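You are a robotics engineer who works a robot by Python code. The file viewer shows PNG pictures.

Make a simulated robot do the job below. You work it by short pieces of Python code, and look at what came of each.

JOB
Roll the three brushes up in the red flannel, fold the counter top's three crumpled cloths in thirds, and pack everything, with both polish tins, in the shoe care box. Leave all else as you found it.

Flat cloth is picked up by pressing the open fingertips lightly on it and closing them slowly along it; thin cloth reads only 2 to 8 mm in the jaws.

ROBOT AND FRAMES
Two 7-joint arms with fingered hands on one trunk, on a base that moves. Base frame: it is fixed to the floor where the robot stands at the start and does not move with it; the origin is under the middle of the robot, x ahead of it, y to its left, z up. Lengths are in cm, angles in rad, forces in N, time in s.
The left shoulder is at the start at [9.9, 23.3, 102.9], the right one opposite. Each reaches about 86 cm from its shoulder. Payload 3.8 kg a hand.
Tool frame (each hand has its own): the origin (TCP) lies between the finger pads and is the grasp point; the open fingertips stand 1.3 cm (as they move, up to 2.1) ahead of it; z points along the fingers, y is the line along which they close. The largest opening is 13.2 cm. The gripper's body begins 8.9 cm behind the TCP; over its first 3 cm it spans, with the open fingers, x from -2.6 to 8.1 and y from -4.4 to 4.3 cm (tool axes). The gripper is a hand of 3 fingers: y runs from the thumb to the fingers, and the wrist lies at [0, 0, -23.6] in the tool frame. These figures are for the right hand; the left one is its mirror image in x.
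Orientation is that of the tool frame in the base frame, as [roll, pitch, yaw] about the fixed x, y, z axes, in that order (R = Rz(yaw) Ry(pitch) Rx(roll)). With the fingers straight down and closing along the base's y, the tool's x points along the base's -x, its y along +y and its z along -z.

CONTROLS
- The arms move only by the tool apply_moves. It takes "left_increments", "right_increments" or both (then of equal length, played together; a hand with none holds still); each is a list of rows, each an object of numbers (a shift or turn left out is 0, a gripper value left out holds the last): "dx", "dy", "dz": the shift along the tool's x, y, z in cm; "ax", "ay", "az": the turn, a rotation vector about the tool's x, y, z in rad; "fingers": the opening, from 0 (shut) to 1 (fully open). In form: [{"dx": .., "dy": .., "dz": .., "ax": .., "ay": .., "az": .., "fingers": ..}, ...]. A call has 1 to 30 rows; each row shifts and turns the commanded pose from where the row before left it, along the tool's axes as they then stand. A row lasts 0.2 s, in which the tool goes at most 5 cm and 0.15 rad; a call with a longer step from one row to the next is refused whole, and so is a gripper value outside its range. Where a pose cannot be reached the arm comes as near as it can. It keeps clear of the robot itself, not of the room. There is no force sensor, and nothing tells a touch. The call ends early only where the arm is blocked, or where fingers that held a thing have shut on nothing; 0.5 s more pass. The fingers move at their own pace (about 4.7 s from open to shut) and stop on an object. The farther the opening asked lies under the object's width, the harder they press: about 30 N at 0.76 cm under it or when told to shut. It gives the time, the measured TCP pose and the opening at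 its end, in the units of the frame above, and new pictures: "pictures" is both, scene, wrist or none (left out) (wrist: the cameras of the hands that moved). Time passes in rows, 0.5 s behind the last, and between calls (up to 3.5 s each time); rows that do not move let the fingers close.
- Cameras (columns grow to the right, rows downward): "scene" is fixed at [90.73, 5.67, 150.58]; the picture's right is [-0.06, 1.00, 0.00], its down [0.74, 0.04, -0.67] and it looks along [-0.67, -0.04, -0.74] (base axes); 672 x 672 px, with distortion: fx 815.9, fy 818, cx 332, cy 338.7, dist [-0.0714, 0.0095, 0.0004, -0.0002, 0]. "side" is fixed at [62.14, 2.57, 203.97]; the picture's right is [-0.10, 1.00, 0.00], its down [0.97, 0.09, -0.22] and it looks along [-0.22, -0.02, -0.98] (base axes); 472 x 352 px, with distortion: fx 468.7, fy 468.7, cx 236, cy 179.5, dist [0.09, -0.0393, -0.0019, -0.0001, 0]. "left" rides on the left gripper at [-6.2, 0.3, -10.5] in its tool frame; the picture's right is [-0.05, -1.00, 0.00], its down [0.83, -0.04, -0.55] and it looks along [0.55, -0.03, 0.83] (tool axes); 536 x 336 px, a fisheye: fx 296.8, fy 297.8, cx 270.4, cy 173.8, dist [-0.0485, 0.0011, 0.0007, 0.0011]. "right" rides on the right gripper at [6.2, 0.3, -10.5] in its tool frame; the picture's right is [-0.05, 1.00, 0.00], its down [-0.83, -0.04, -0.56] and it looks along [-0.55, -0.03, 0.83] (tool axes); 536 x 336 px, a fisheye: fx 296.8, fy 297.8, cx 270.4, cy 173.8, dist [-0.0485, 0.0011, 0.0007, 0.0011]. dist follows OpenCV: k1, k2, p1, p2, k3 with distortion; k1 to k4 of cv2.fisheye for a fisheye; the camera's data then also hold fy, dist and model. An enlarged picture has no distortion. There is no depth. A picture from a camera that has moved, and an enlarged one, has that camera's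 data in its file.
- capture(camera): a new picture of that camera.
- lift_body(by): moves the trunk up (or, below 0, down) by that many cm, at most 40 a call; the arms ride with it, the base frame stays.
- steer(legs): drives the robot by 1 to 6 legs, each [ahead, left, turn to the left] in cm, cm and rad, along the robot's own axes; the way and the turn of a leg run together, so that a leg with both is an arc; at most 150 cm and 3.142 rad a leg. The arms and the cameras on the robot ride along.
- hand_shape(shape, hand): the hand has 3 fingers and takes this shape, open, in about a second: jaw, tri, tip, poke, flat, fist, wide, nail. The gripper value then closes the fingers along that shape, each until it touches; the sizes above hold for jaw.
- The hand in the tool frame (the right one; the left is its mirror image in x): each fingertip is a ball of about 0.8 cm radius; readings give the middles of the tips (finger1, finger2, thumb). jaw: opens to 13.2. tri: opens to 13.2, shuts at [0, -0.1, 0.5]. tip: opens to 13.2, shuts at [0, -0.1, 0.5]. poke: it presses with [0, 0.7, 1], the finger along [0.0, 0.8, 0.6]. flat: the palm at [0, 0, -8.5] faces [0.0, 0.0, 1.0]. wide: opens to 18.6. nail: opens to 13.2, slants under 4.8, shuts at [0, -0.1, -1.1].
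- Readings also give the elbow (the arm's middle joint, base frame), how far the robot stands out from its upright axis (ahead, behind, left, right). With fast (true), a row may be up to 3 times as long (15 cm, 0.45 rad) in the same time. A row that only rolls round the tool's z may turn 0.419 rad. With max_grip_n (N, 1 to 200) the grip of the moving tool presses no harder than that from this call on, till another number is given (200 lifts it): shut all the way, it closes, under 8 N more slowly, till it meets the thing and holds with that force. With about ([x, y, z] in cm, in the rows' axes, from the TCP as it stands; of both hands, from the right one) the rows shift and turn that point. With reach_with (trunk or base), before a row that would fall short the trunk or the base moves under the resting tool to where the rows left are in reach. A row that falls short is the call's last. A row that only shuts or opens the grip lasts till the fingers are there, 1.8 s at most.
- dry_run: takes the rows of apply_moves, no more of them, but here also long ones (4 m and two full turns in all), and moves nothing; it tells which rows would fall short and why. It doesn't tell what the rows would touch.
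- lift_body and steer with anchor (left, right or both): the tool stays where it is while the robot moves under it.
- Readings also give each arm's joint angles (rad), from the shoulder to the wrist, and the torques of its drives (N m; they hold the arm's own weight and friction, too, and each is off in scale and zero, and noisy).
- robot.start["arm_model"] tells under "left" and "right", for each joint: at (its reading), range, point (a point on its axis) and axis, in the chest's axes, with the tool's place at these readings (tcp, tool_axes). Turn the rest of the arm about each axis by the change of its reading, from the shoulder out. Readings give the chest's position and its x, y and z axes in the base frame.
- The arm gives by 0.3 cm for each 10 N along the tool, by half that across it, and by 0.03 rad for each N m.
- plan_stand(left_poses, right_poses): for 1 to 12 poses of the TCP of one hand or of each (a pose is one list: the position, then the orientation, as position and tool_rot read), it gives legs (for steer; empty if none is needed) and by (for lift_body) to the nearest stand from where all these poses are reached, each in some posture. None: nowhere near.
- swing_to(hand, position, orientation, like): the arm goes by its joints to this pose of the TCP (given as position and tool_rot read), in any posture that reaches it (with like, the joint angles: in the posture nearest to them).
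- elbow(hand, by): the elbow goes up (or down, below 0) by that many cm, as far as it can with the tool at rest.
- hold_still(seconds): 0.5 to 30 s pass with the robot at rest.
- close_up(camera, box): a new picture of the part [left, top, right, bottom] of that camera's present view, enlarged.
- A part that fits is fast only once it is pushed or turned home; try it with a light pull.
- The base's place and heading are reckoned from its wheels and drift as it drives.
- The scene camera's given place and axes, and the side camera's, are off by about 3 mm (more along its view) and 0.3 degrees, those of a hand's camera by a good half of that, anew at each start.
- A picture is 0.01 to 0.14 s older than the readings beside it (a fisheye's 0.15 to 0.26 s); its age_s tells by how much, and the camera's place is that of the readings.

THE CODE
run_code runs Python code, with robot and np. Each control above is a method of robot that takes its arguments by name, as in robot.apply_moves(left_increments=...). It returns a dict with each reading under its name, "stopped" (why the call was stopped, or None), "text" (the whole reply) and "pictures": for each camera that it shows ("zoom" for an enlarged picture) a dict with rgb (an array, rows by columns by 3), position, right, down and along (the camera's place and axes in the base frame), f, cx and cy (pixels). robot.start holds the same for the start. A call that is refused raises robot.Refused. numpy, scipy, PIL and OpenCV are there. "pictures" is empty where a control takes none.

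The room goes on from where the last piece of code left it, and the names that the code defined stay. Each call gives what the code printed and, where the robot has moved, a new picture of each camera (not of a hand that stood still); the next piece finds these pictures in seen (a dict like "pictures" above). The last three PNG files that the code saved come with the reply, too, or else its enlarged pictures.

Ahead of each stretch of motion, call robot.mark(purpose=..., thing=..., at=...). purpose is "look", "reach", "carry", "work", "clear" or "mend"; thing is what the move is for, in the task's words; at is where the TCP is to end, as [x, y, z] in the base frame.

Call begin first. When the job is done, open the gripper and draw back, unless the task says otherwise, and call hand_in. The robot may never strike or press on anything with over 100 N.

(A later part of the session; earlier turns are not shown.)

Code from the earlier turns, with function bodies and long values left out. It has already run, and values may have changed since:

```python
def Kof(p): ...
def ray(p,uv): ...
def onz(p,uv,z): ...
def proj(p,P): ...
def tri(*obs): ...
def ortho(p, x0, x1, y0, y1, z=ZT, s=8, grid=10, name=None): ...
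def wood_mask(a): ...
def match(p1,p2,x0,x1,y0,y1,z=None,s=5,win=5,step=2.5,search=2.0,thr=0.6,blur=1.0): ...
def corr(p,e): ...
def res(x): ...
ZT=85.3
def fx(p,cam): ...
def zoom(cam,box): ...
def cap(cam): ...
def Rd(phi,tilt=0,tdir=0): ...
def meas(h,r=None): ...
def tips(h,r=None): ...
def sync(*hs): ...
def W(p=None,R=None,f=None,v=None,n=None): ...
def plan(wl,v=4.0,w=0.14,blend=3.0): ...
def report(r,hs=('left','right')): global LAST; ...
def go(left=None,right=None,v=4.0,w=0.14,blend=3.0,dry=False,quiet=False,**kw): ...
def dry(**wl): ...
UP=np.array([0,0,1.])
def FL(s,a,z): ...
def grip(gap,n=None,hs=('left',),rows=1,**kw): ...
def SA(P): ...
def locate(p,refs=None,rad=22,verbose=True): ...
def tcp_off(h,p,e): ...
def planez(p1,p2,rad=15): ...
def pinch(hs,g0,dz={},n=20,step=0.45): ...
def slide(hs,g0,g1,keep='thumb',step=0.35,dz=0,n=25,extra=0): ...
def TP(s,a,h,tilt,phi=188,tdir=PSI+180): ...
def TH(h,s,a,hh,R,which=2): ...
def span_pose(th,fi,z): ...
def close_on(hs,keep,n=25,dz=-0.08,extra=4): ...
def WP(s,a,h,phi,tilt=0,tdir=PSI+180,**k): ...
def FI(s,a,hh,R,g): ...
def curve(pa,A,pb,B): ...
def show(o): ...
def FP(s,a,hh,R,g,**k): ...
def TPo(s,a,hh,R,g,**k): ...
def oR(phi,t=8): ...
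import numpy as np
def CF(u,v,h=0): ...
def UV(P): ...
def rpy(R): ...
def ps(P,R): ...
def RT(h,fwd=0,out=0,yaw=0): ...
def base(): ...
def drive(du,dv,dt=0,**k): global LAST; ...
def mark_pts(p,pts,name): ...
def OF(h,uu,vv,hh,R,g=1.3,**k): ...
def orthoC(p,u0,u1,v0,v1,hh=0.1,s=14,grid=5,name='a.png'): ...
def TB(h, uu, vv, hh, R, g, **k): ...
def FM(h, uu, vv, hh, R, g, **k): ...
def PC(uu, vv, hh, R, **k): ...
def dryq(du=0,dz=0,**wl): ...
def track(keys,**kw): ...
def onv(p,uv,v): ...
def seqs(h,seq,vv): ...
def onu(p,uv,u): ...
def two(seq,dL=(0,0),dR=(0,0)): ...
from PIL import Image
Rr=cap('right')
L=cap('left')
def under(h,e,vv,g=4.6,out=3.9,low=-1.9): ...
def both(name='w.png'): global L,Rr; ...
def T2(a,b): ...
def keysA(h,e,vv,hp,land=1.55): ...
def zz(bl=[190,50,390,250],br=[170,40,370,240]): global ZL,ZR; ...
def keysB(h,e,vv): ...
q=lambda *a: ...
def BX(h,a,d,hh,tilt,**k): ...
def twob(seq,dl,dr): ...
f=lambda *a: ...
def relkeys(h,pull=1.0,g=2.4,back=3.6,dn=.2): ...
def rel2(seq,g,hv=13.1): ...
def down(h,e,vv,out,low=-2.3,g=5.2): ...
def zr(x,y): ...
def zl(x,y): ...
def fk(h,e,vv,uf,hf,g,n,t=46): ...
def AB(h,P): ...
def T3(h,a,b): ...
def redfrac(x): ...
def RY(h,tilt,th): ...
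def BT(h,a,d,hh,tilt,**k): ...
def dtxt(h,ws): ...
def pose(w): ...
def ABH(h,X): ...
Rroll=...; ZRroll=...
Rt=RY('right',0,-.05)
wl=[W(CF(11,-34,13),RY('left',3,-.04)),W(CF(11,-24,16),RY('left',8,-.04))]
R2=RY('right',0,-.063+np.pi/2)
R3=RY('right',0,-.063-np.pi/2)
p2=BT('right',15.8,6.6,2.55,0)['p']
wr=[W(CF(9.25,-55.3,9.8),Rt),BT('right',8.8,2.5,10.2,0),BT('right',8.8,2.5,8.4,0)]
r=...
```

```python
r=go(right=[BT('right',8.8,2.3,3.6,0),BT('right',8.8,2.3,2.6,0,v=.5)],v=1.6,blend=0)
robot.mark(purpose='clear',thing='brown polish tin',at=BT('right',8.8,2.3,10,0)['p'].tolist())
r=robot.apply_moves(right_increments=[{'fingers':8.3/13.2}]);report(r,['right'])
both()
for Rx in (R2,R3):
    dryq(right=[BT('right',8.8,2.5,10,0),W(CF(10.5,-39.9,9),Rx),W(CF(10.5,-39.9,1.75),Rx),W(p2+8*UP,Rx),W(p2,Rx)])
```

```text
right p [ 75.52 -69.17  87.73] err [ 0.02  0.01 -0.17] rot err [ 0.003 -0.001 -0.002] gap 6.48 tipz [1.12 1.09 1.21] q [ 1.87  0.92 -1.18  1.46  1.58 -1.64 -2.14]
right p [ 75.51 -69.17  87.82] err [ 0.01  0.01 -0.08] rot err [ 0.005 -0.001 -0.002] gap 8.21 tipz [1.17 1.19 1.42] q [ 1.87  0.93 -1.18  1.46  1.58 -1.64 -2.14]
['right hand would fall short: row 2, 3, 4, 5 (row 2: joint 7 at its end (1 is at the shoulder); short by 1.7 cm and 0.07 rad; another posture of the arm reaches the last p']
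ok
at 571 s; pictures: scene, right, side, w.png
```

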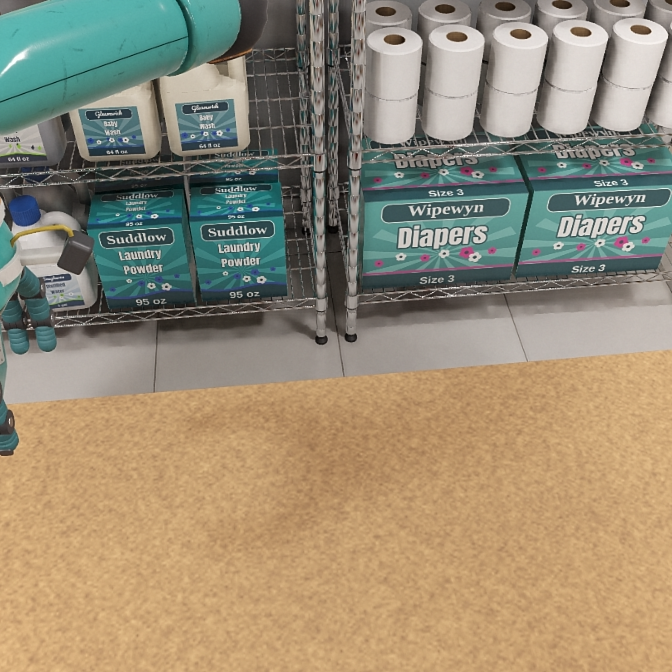

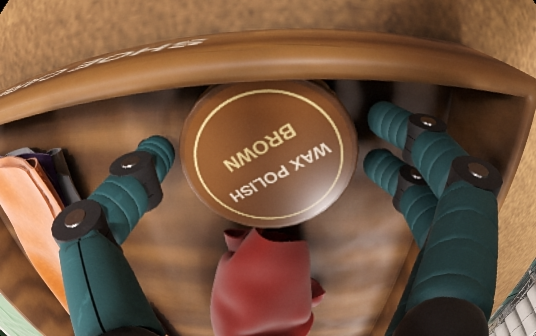

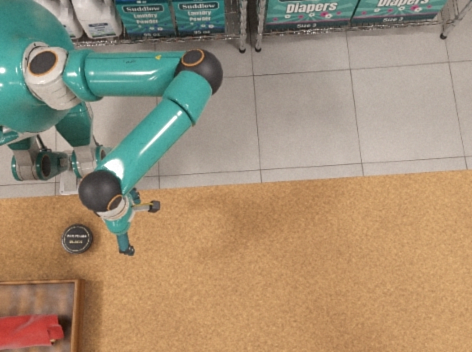

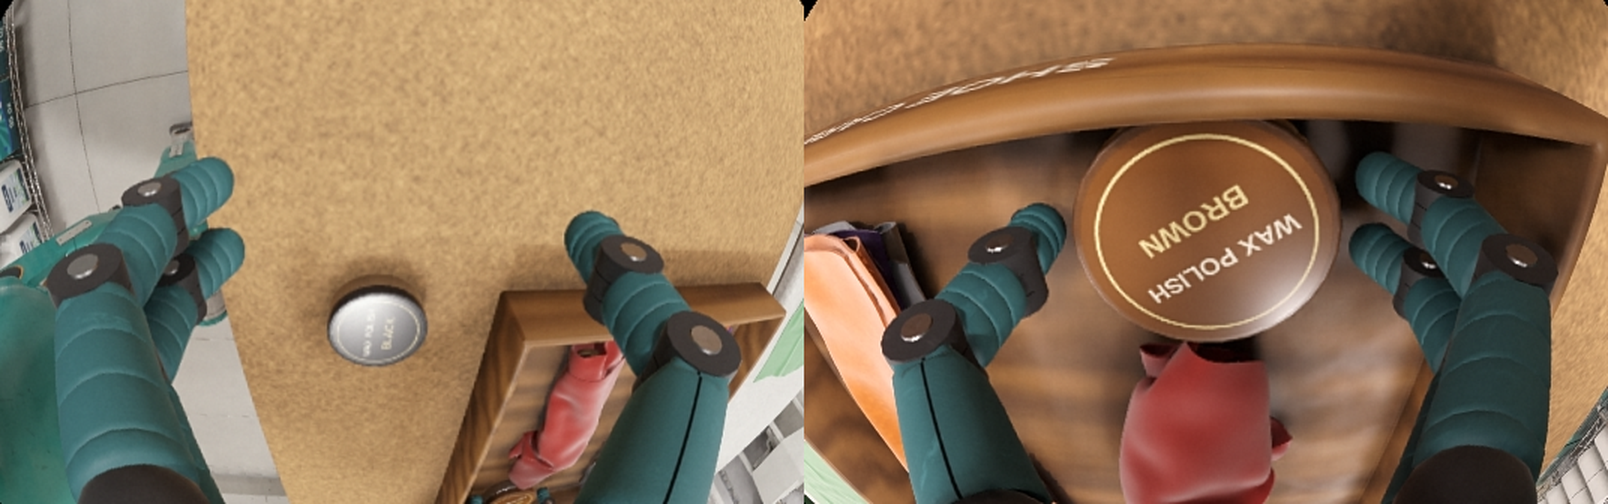

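```python
Rm=RY('right',0,-.063-.15)
wr=[BT('right',8.8,2.3,7,0,v=1.5),W(BT('right',6.5,5,10.5,0)['p'],Rm,f=9.4),W(CF(10.4,-40.0,8.5),R3)]
if dryq(right=wr):
    robot.mark(purpose='reach',thing='black polish tin',at=CF(10.4,-39.9,1.75).tolist())
    r=go(right=wr,v=3.2,w=.14,blend=2)
    both();orthoC(Rr,2,20,-50,-30,2.1,s=30,name='a.png')
```

```text
ok
right p [ 53.04 -37.92  93.78] err [ 0.    0.04 -0.02] rot err [ 0.002  0.    -0.005] gap 9.02 tipz [7.2  7.15 7.3 ] q [ 2.27  0.15 -1.26  1.23  1.73 -1.64  0.06]
at 575 s; pictures: scene, right, side, w.png, a.png
```

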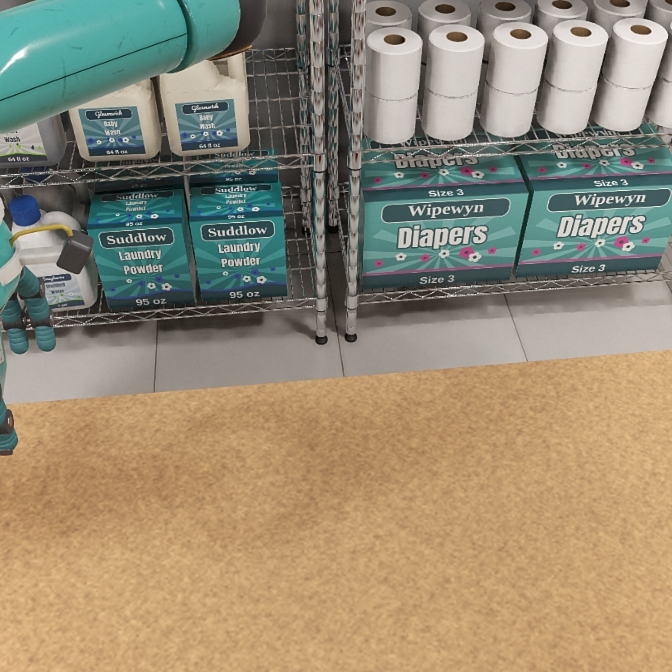

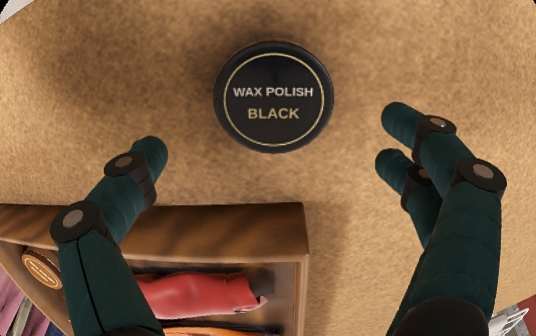

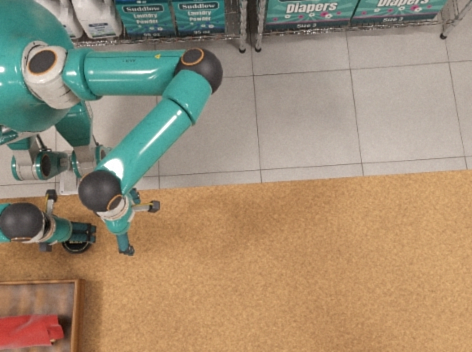

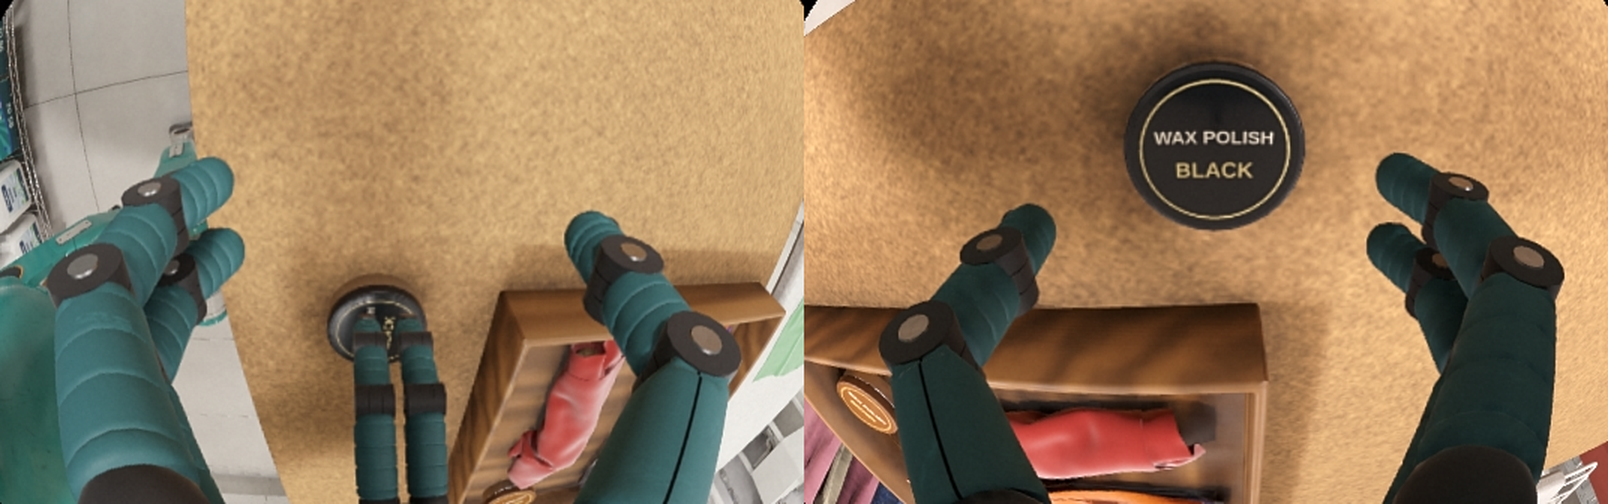

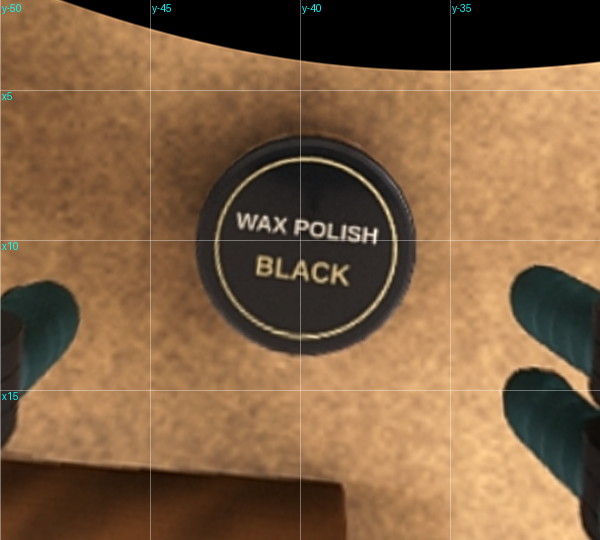

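```python
r=go(right=[W(CF(10.25,-39.8,1.75),R3)],v=2.0)
r=robot.apply_moves(right_increments=[{'fingers':0},{}],max_grip_n=12);report(r,['right']);print(r['right_fingertips'])
pt=lambda a,d,hh:W(BT('right',a,d,hh,0)['p'],R3)
wr=[W(CF(10.6,-40.2,10),R3),pt(16,6.6,10.3),pt(16,6.6,7.5)]
if 6<r['right_finger_gap']<8 and dryq(right=wr+[pt(16,6.6,2.6)]):
    robot.mark(purpose='carry',thing='black polish tin',at=pt(16,6.6,2.6)['p'].tolist())
    r=go(right=wr,v=2.8,blend=2.5);print(r['right_fingertips'])
    both();orthoC(Rr,22,46,-84,-56,1.5,s=26,name='a.png')
```

```text
right p [ 52.82 -37.72  87.04] err [-0.04  0.07 -0.01] rot err [ 0.002  0.    -0.003] gap 9.02 tipz [0.46 0.41 0.56] q [ 2.16  0.12 -1.32  1.26  1.64 -1.55  0.09]
right p [ 52.83 -37.73  87.05] err [-0.03  0.06  0.  ] rot err [ 0.002  0.    -0.003] gap 6.48 tipz [0.42 0.39 0.59] q [ 2.16  0.12 -1.32  1.26  1.64 -1.55  0.09]
[[1.23, 3.75, 0.54], [-1.24, 4.02, 0.57], [-0.04, -4.29, 0.35]]
ok
right p [ 82.4  -64.33  92.66] err [ 0.11 -0.07 -0.14] rot err [ 0.003  0.004 -0.001] gap 6.48 tipz [6.09 6.   6.13] q [ 2.08  0.65 -1.27  0.86  1.62 -1.69 -0.84]
[[1.21, 3.77, 0.49], [-1.24, 4.02, 0.57], [-0.01, -4.37, 0.41]]
at 582 s; pictures: scene, right, side, w.png, a.png
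```

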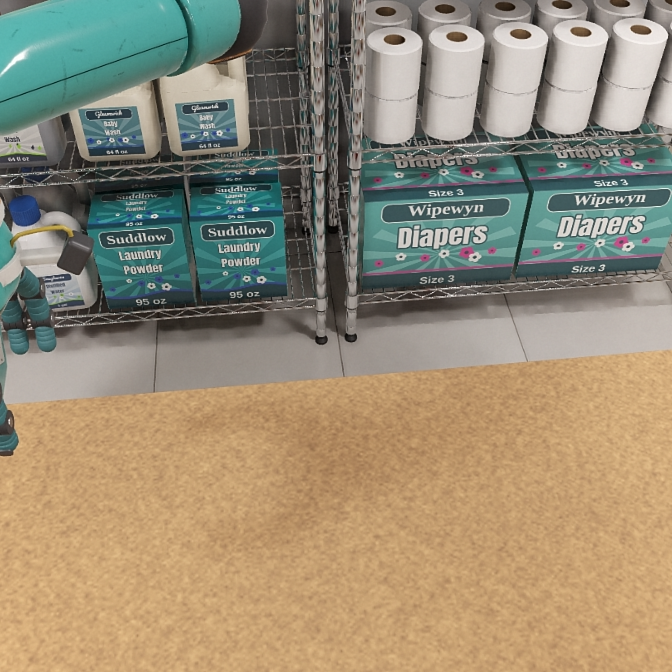

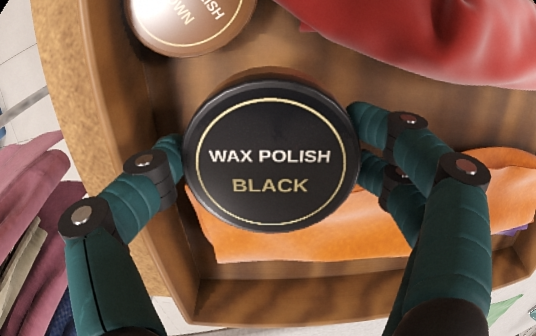

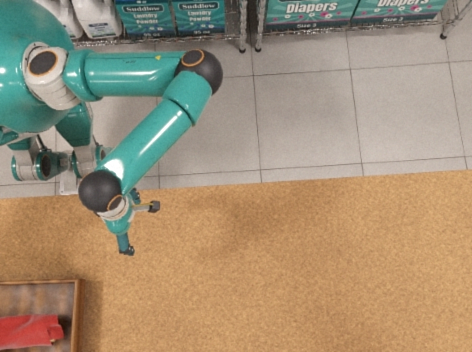

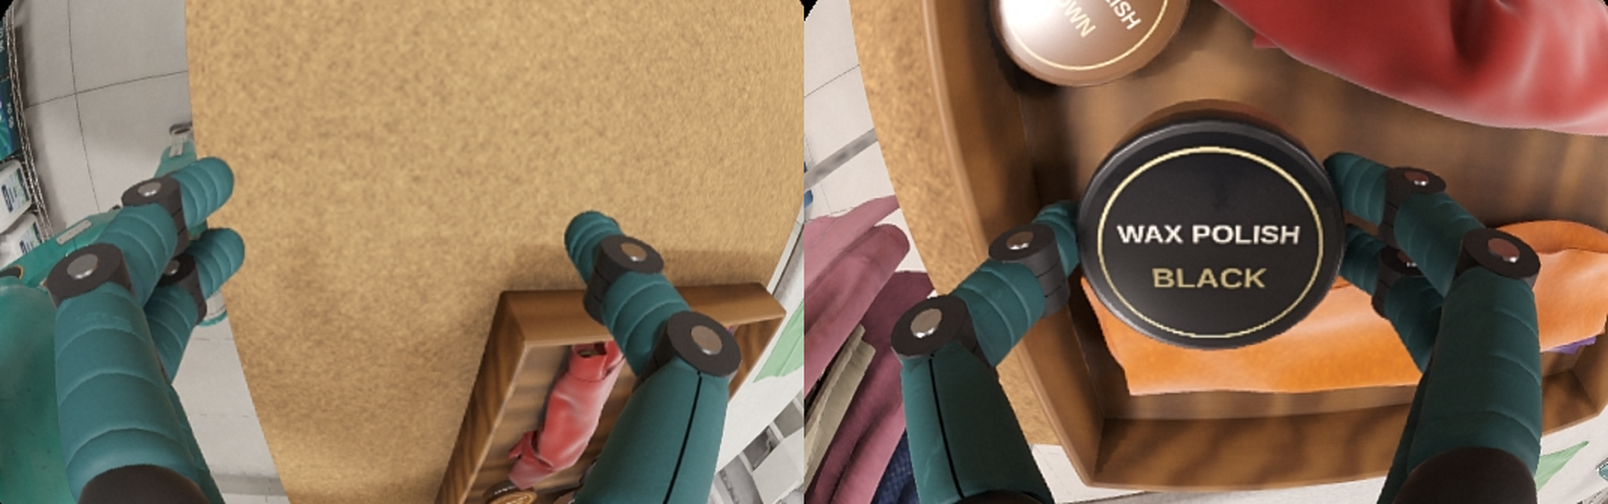

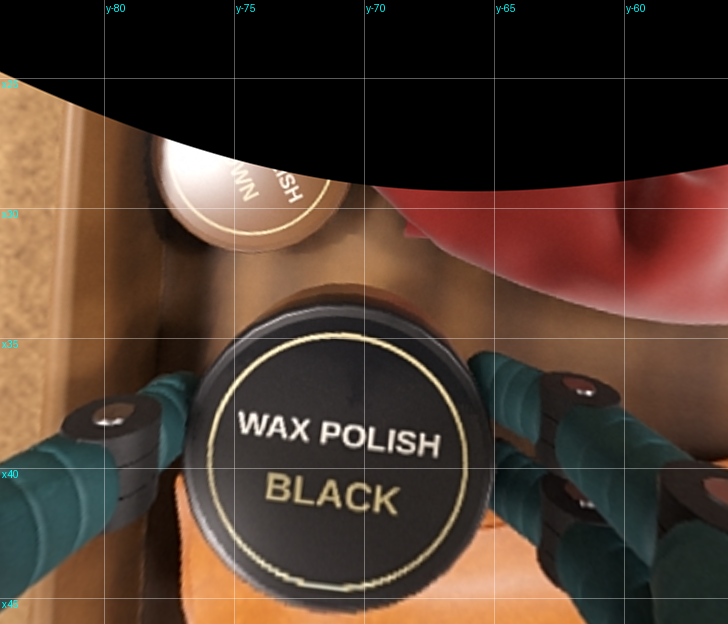

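```python
r=go(right=[pt(15.85,7.1,5),pt(15.85,7.1,3.5),W(pt(15.85,7.1,2.62)['p'],R3,v=.5)],v=1.4,blend=0)
both('a.png')
robot.mark(purpose='clear',thing='black polish tin',at=pt(15.85,7.2,12)['p'].tolist())
r=robot.apply_moves(right_increments=[{'fingers':8.0/13.2}]);report(r,['right']);print(r['right_fingertips'])
both()
```

```text
right p [ 82.1  -63.73  87.69] err [ 0.    0.04 -0.23] rot err [ 0.001  0.004 -0.003] gap 6.48 tipz [1.11 1.02 1.17] q [ 2.01  0.64 -1.3   0.91  1.61 -1.6  -0.81]
right p [ 82.11 -63.73  87.76] err [ 0.01  0.04 -0.16] rot err [ 0.001  0.002 -0.003] gap 7.9 tipz [1.12 1.18 1.29] q [ 2.01  0.64 -1.3   0.91  1.61 -1.6  -0.81]
[[1.17, 4.73, 0.55], [-1.15, 4.71, 0.49], [-0.01, -5.05, 0.36]]
at 585 s; pictures: scene, right, side, a.png, w.png
```

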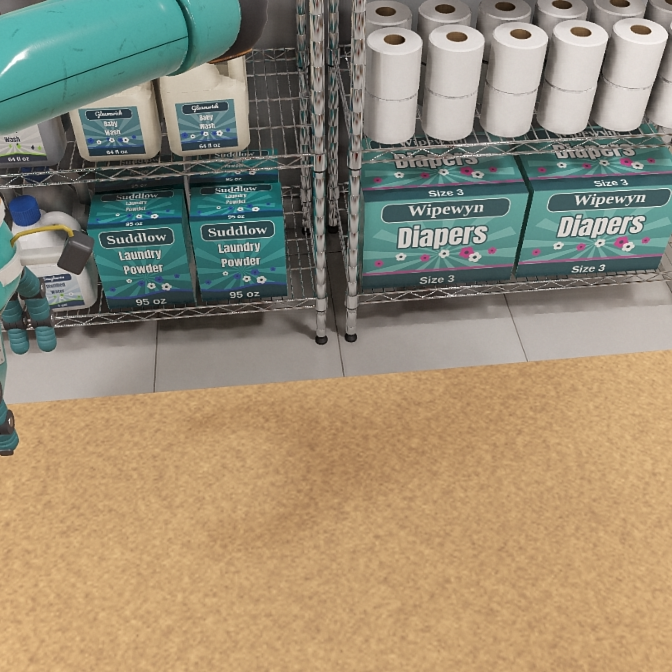

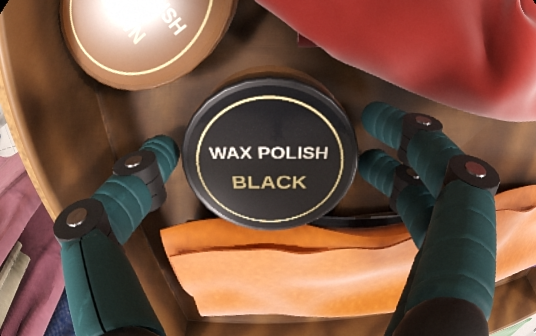

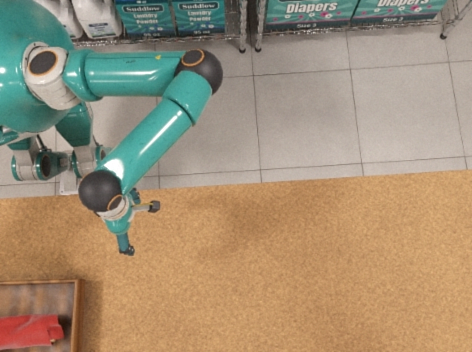

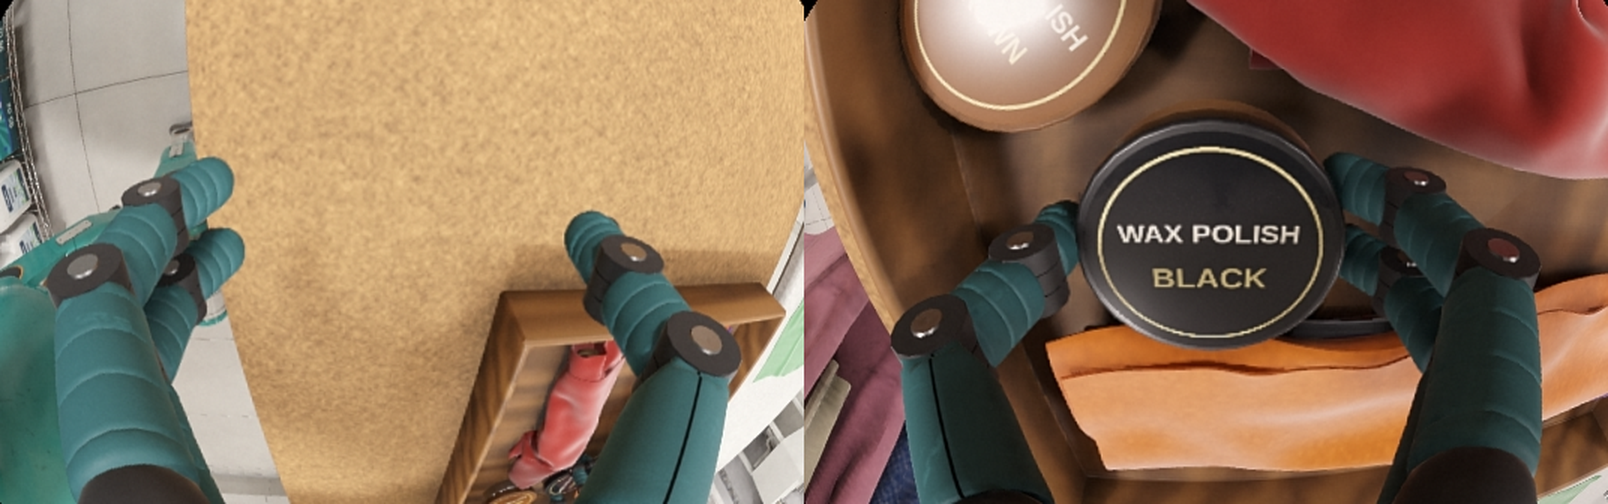

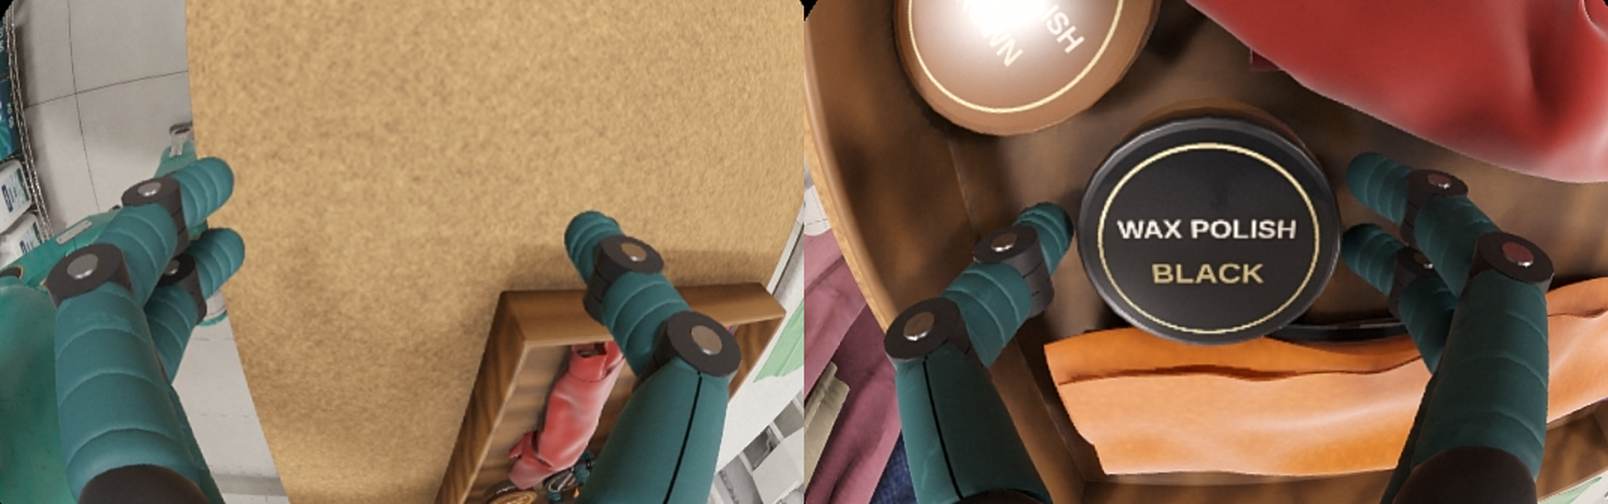

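```python
wr=[W(pt(15.85,7.1,8)['p'],R3,v=1.5),W(pt(13,9,14)['p'],R3,f=13.2),W(CF(19,-62,24),R3)]
if dryq(right=wr):
    robot.mark(purpose='clear',thing='shoe care box',at=wr[-1]['p'].tolist())
    r=go(right=wr,v=2.8,blend=2)
    both();Rfin=Rr;orthoC(Rr,14,60,-84,-34,2.5,s=22,name='a.png')
    Z=zoom('right',[130,60,430,336]);Image.fromarray(Z['rgb']).resize((1072,int(1072*Z['rgb'].shape[0]/Z['rgb'].shape[1])),Image.LANCZOS).save('z.png')
```

```text
ok
right p [ 64.93 -58.44 109.2 ] err [ 0.06 -0.03 -0.1 ] rot err [-0.004 -0.     0.002] gap 13.11 tipz [22.5  22.59 22.72] q [ 2.42  0.77 -1.28  1.4   1.99 -1.84 -0.29]
at 588 s; pictures: scene, right, side, w.png, a.png, z.png
```

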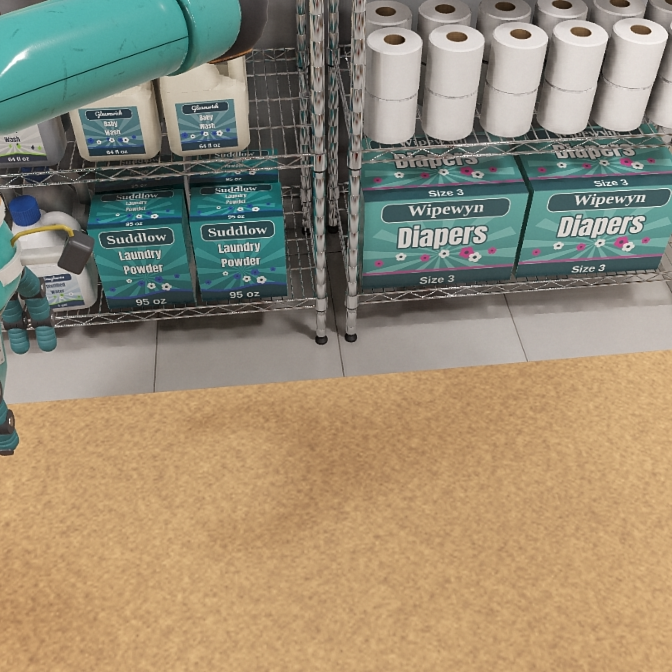

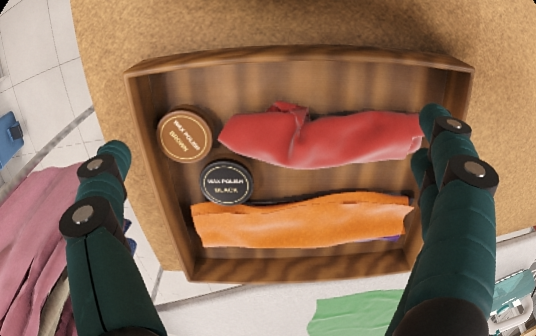

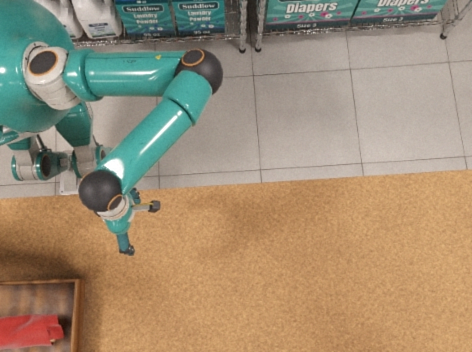

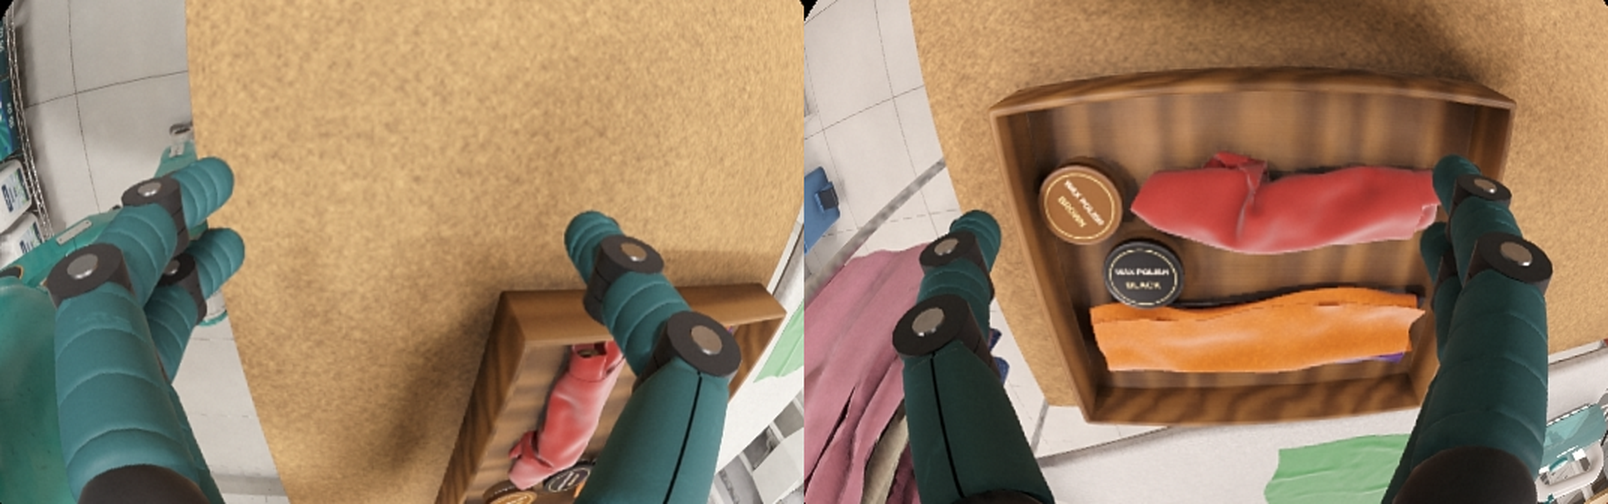

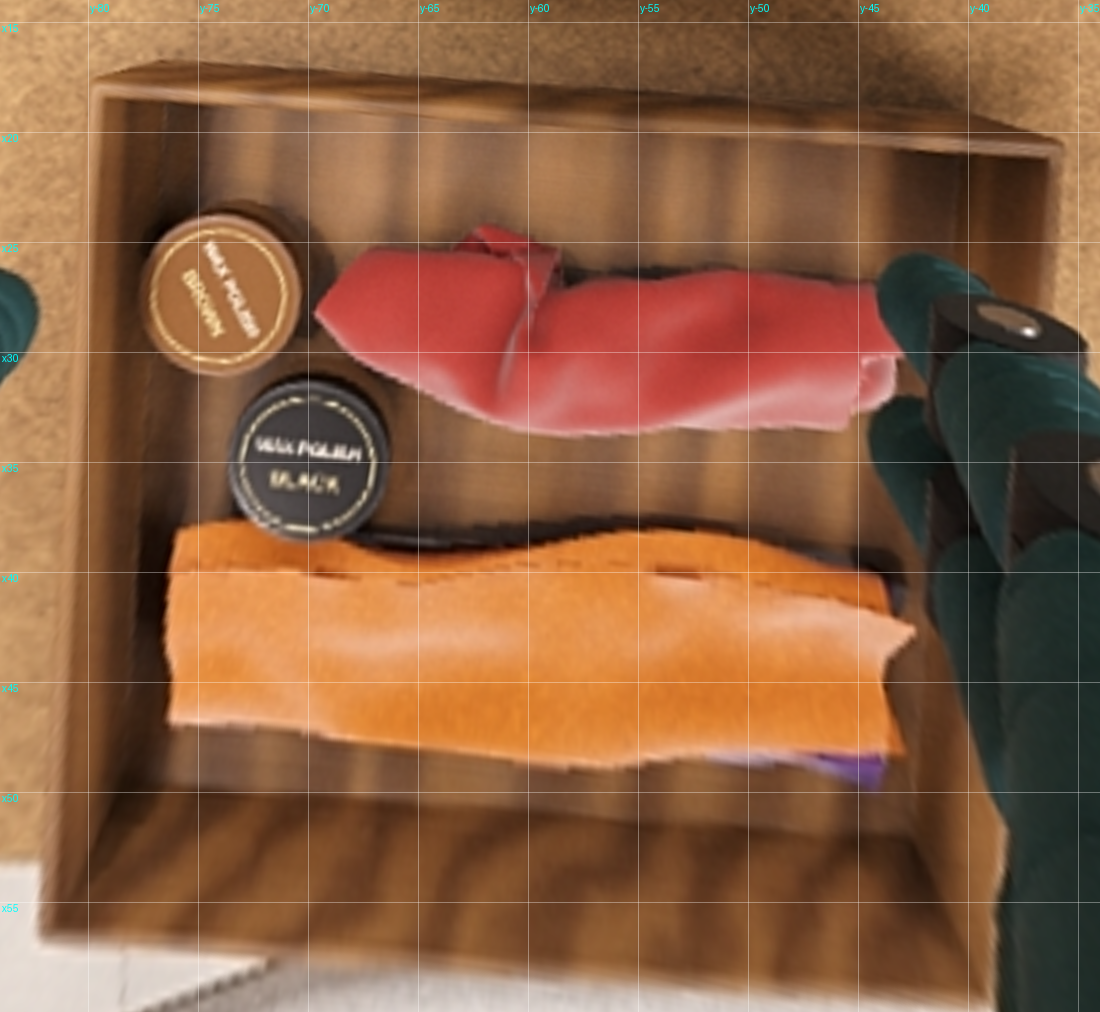

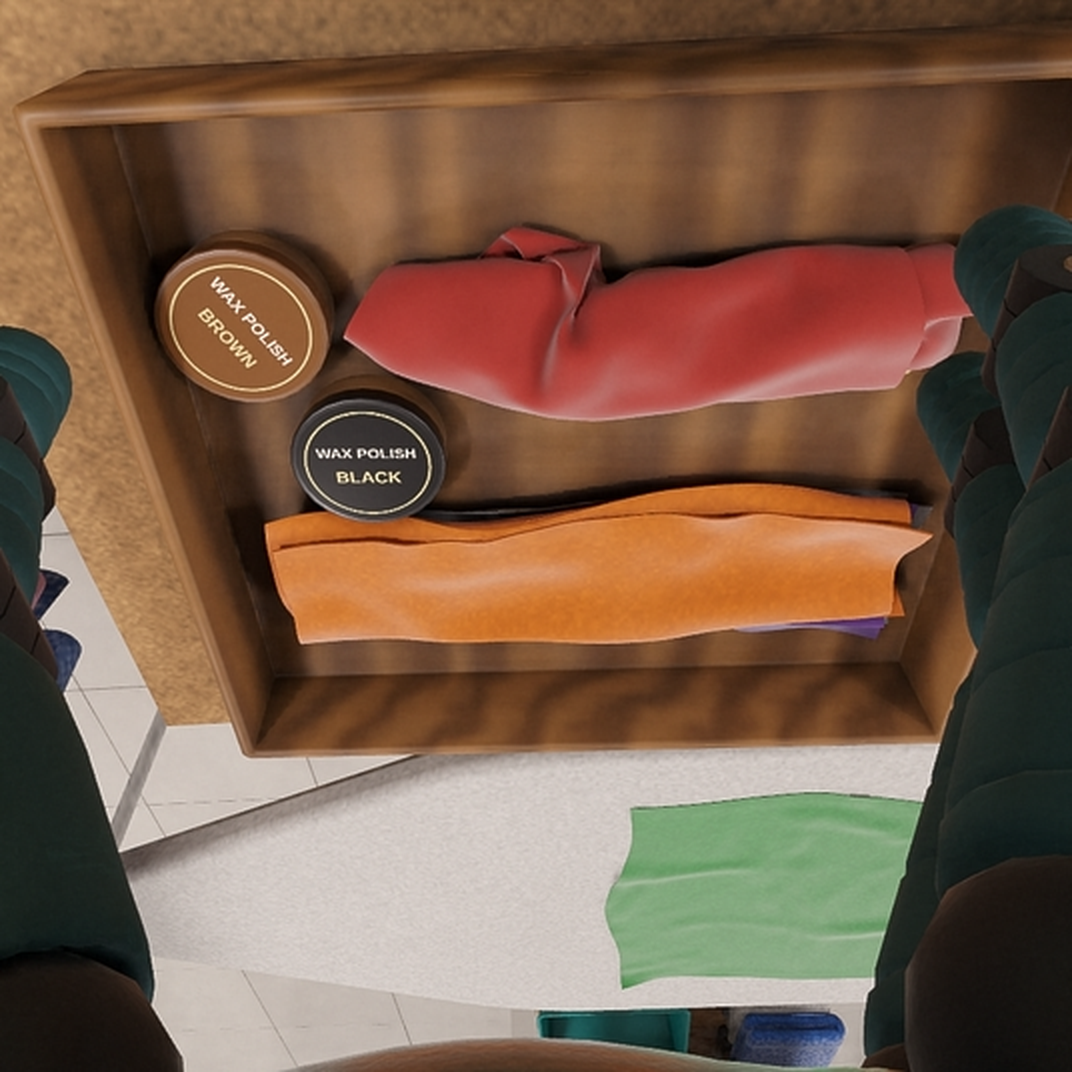

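```python
Z0=Z
r=robot.hold_still(seconds=5)
Z1=zoom('right',[130,60,430,336])
a0=Z0['rgb'].astype(float);a1=Z1['rgb'].astype(float)
import cv2
d=np.abs(cv2.GaussianBlur(a0,(5,5),0)-cv2.GaussianBlur(a1,(5,5),0)).max(2)
Image.fromarray(np.hstack([Z1['rgb'],np.repeat(np.clip(d*4,0,255).astype(np.uint8)[...,None],3,2)])).resize((1608,804),Image.LANCZOS).save('a.png')
ZL=zoom('left',[330,200,466,336]);Zs=zoom('side',[0,270,110,352])
Image.fromarray(np.hstack([np.array(Image.fromarray(ZL['rgb']).resize((750,750),Image.LANCZOS)),np.array(Image.fromarray(Zs['rgb']).resize((1008,750),Image.LANCZOS))])).save('b.png')
s0=np.array(Image.open('pics/000_side.png').convert('RGB'));s1_=cap('side')['rgb']
Image.fromarray(np.hstack([s0,s1_])).resize((1888,704),Image.LANCZOS).save('z.png')
print(r['left_finger_gap'],r['right_finger_gap'],UV(tips('left',r)),UV(tips('right',r)))
```

```text
9.42 13.11 [[  5.42 -22.7   14.61]
 [  5.42 -25.06  14.65]
 [ 16.54 -24.13  16.23]] [[ 18.34 -54.55  23.32]
 [ 20.89 -54.69  23.41]
 [ 18.68 -69.55  23.5 ]]
at 593 s; pictures: scene, side, a.png, b.png, z.png
```

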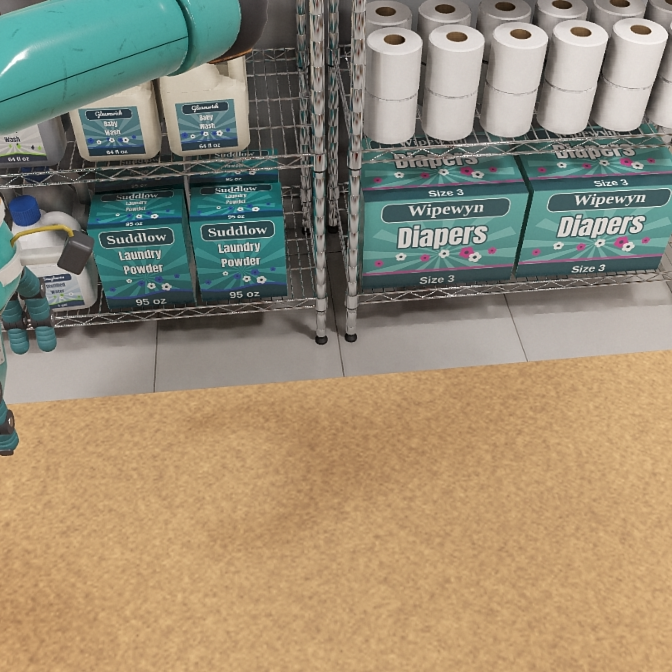

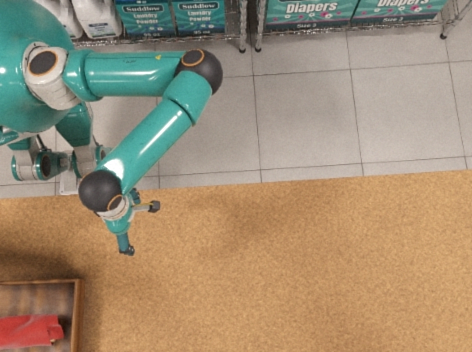

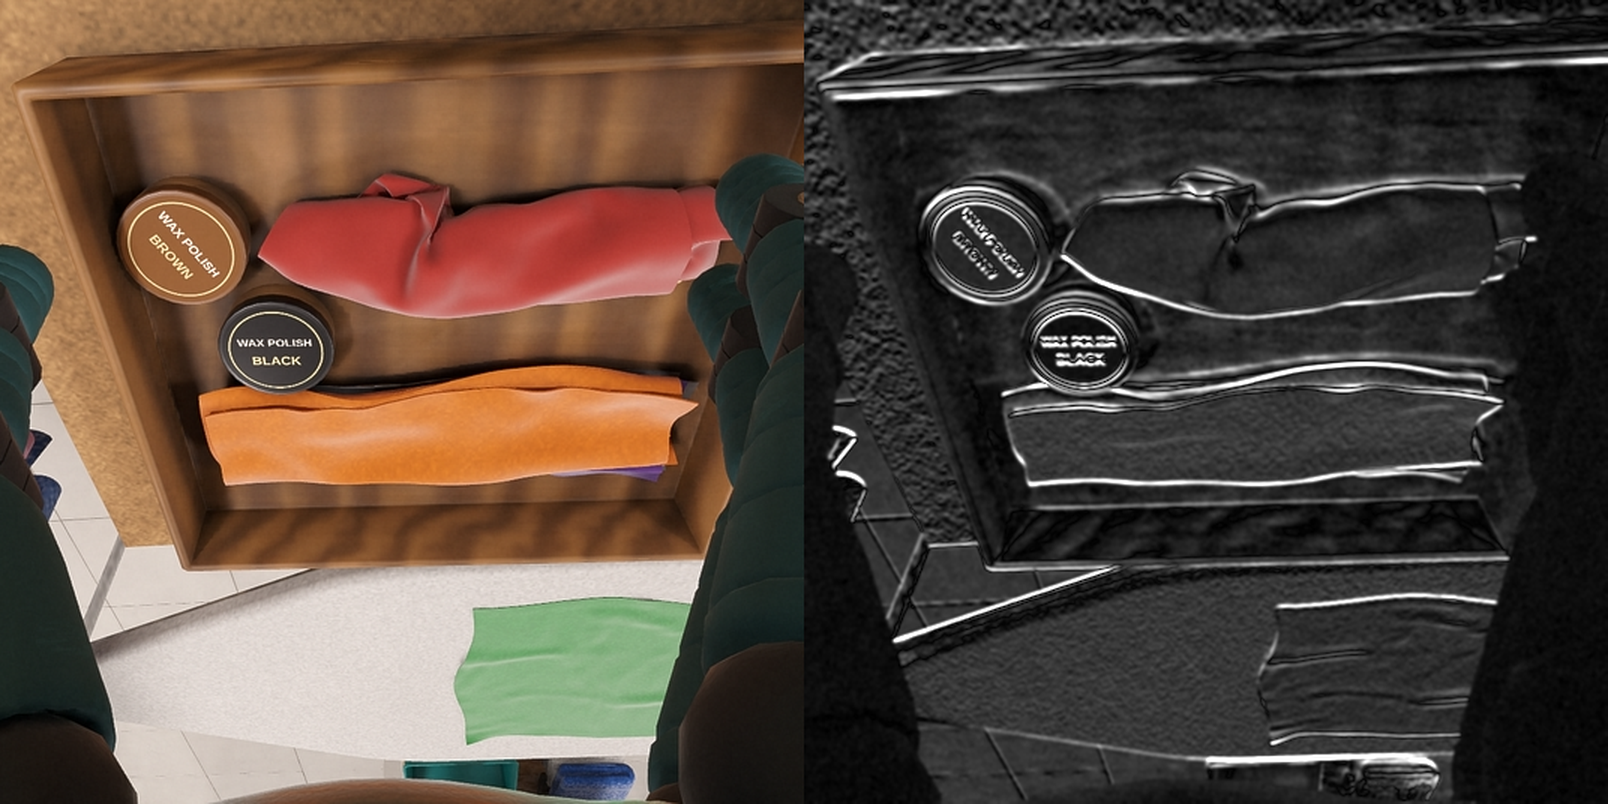

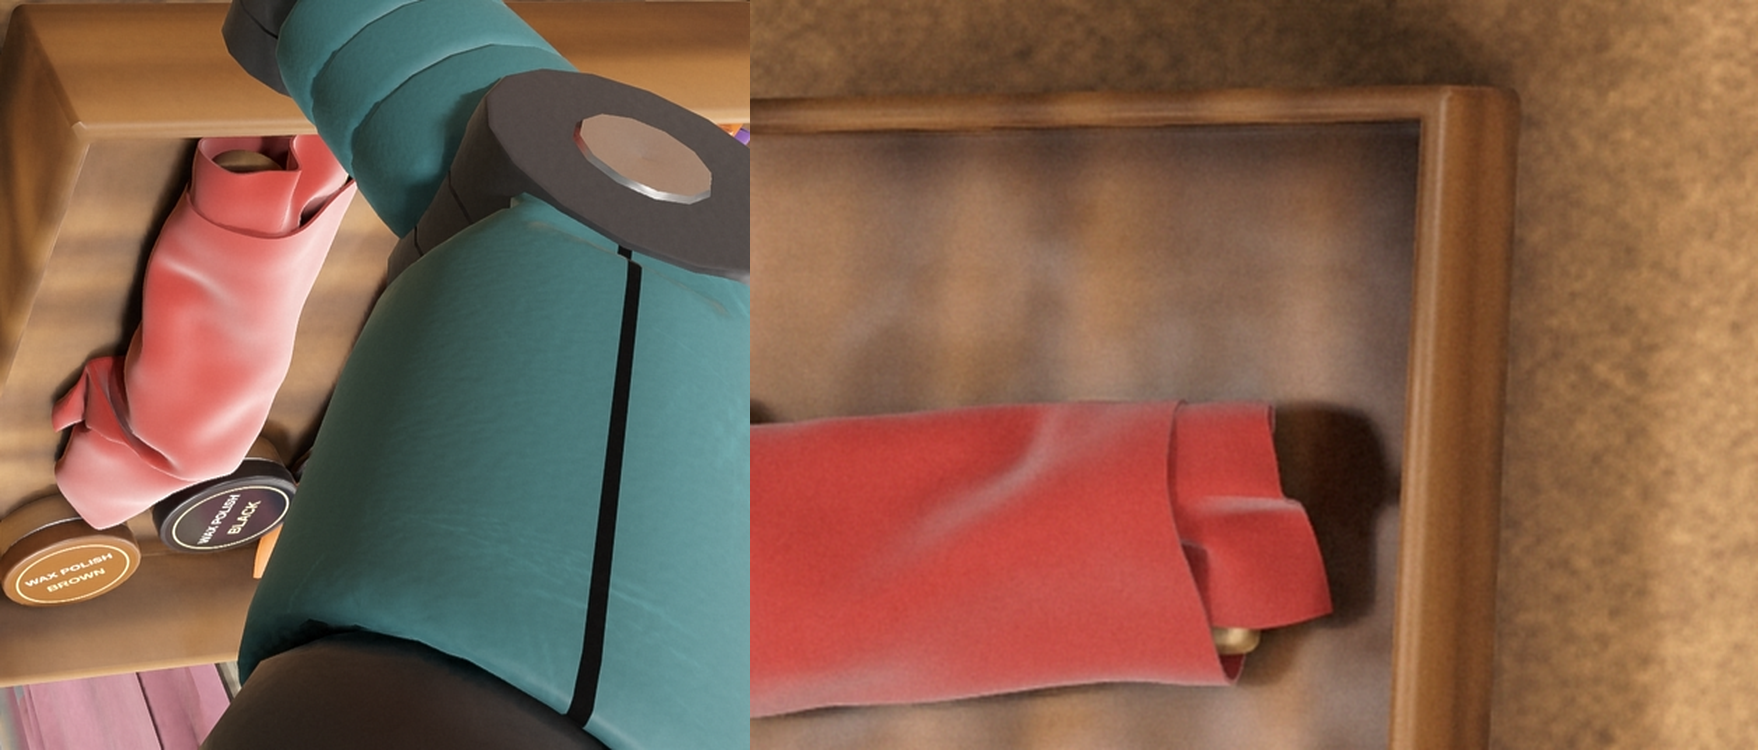

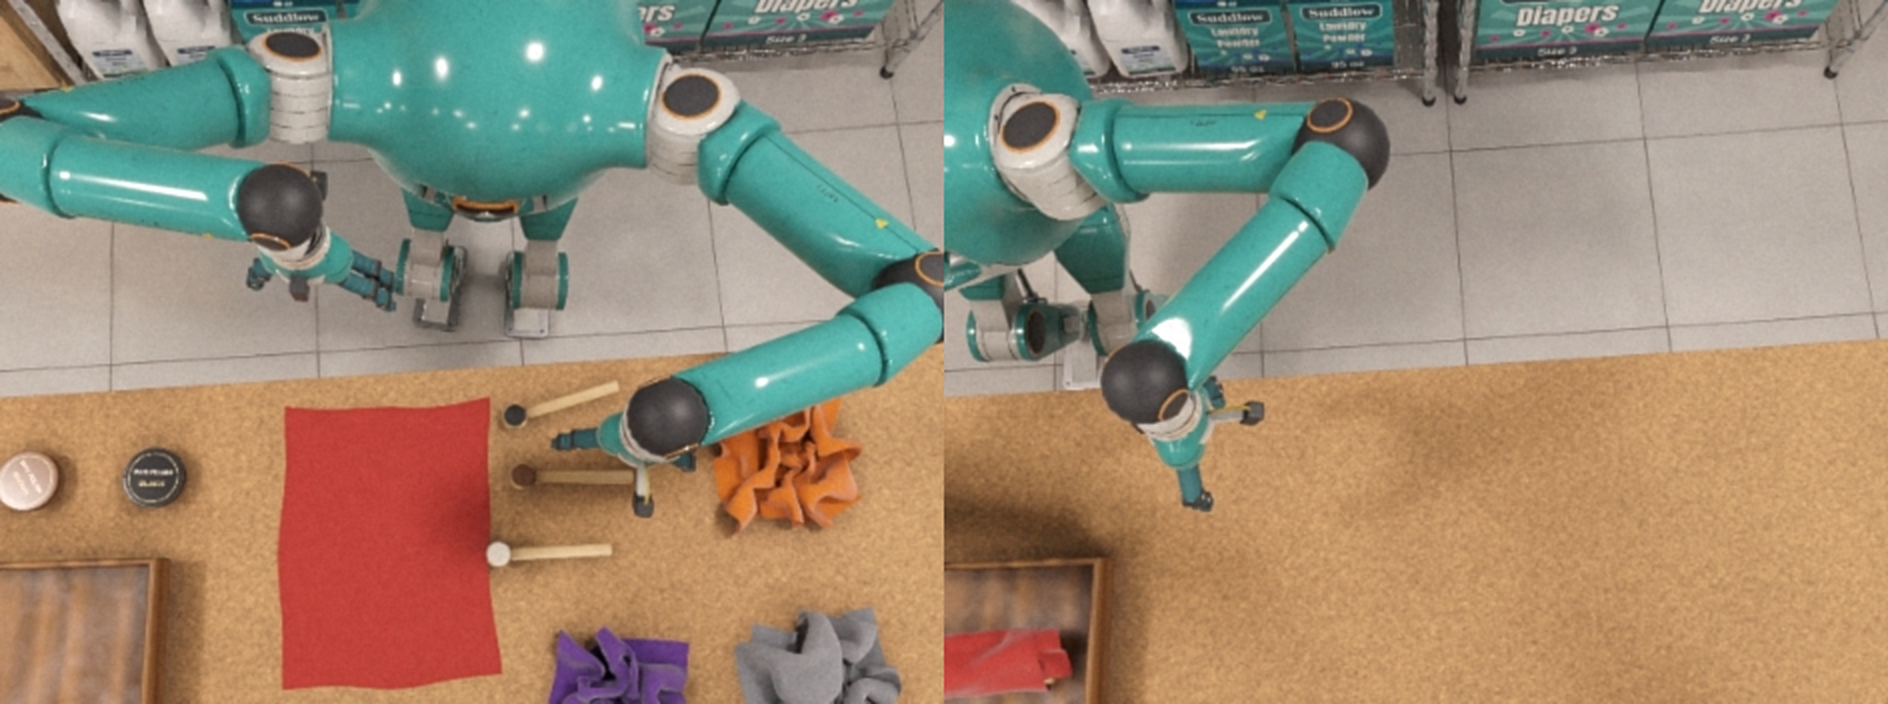

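Request:
hand_in()

```text
Handed in.
```

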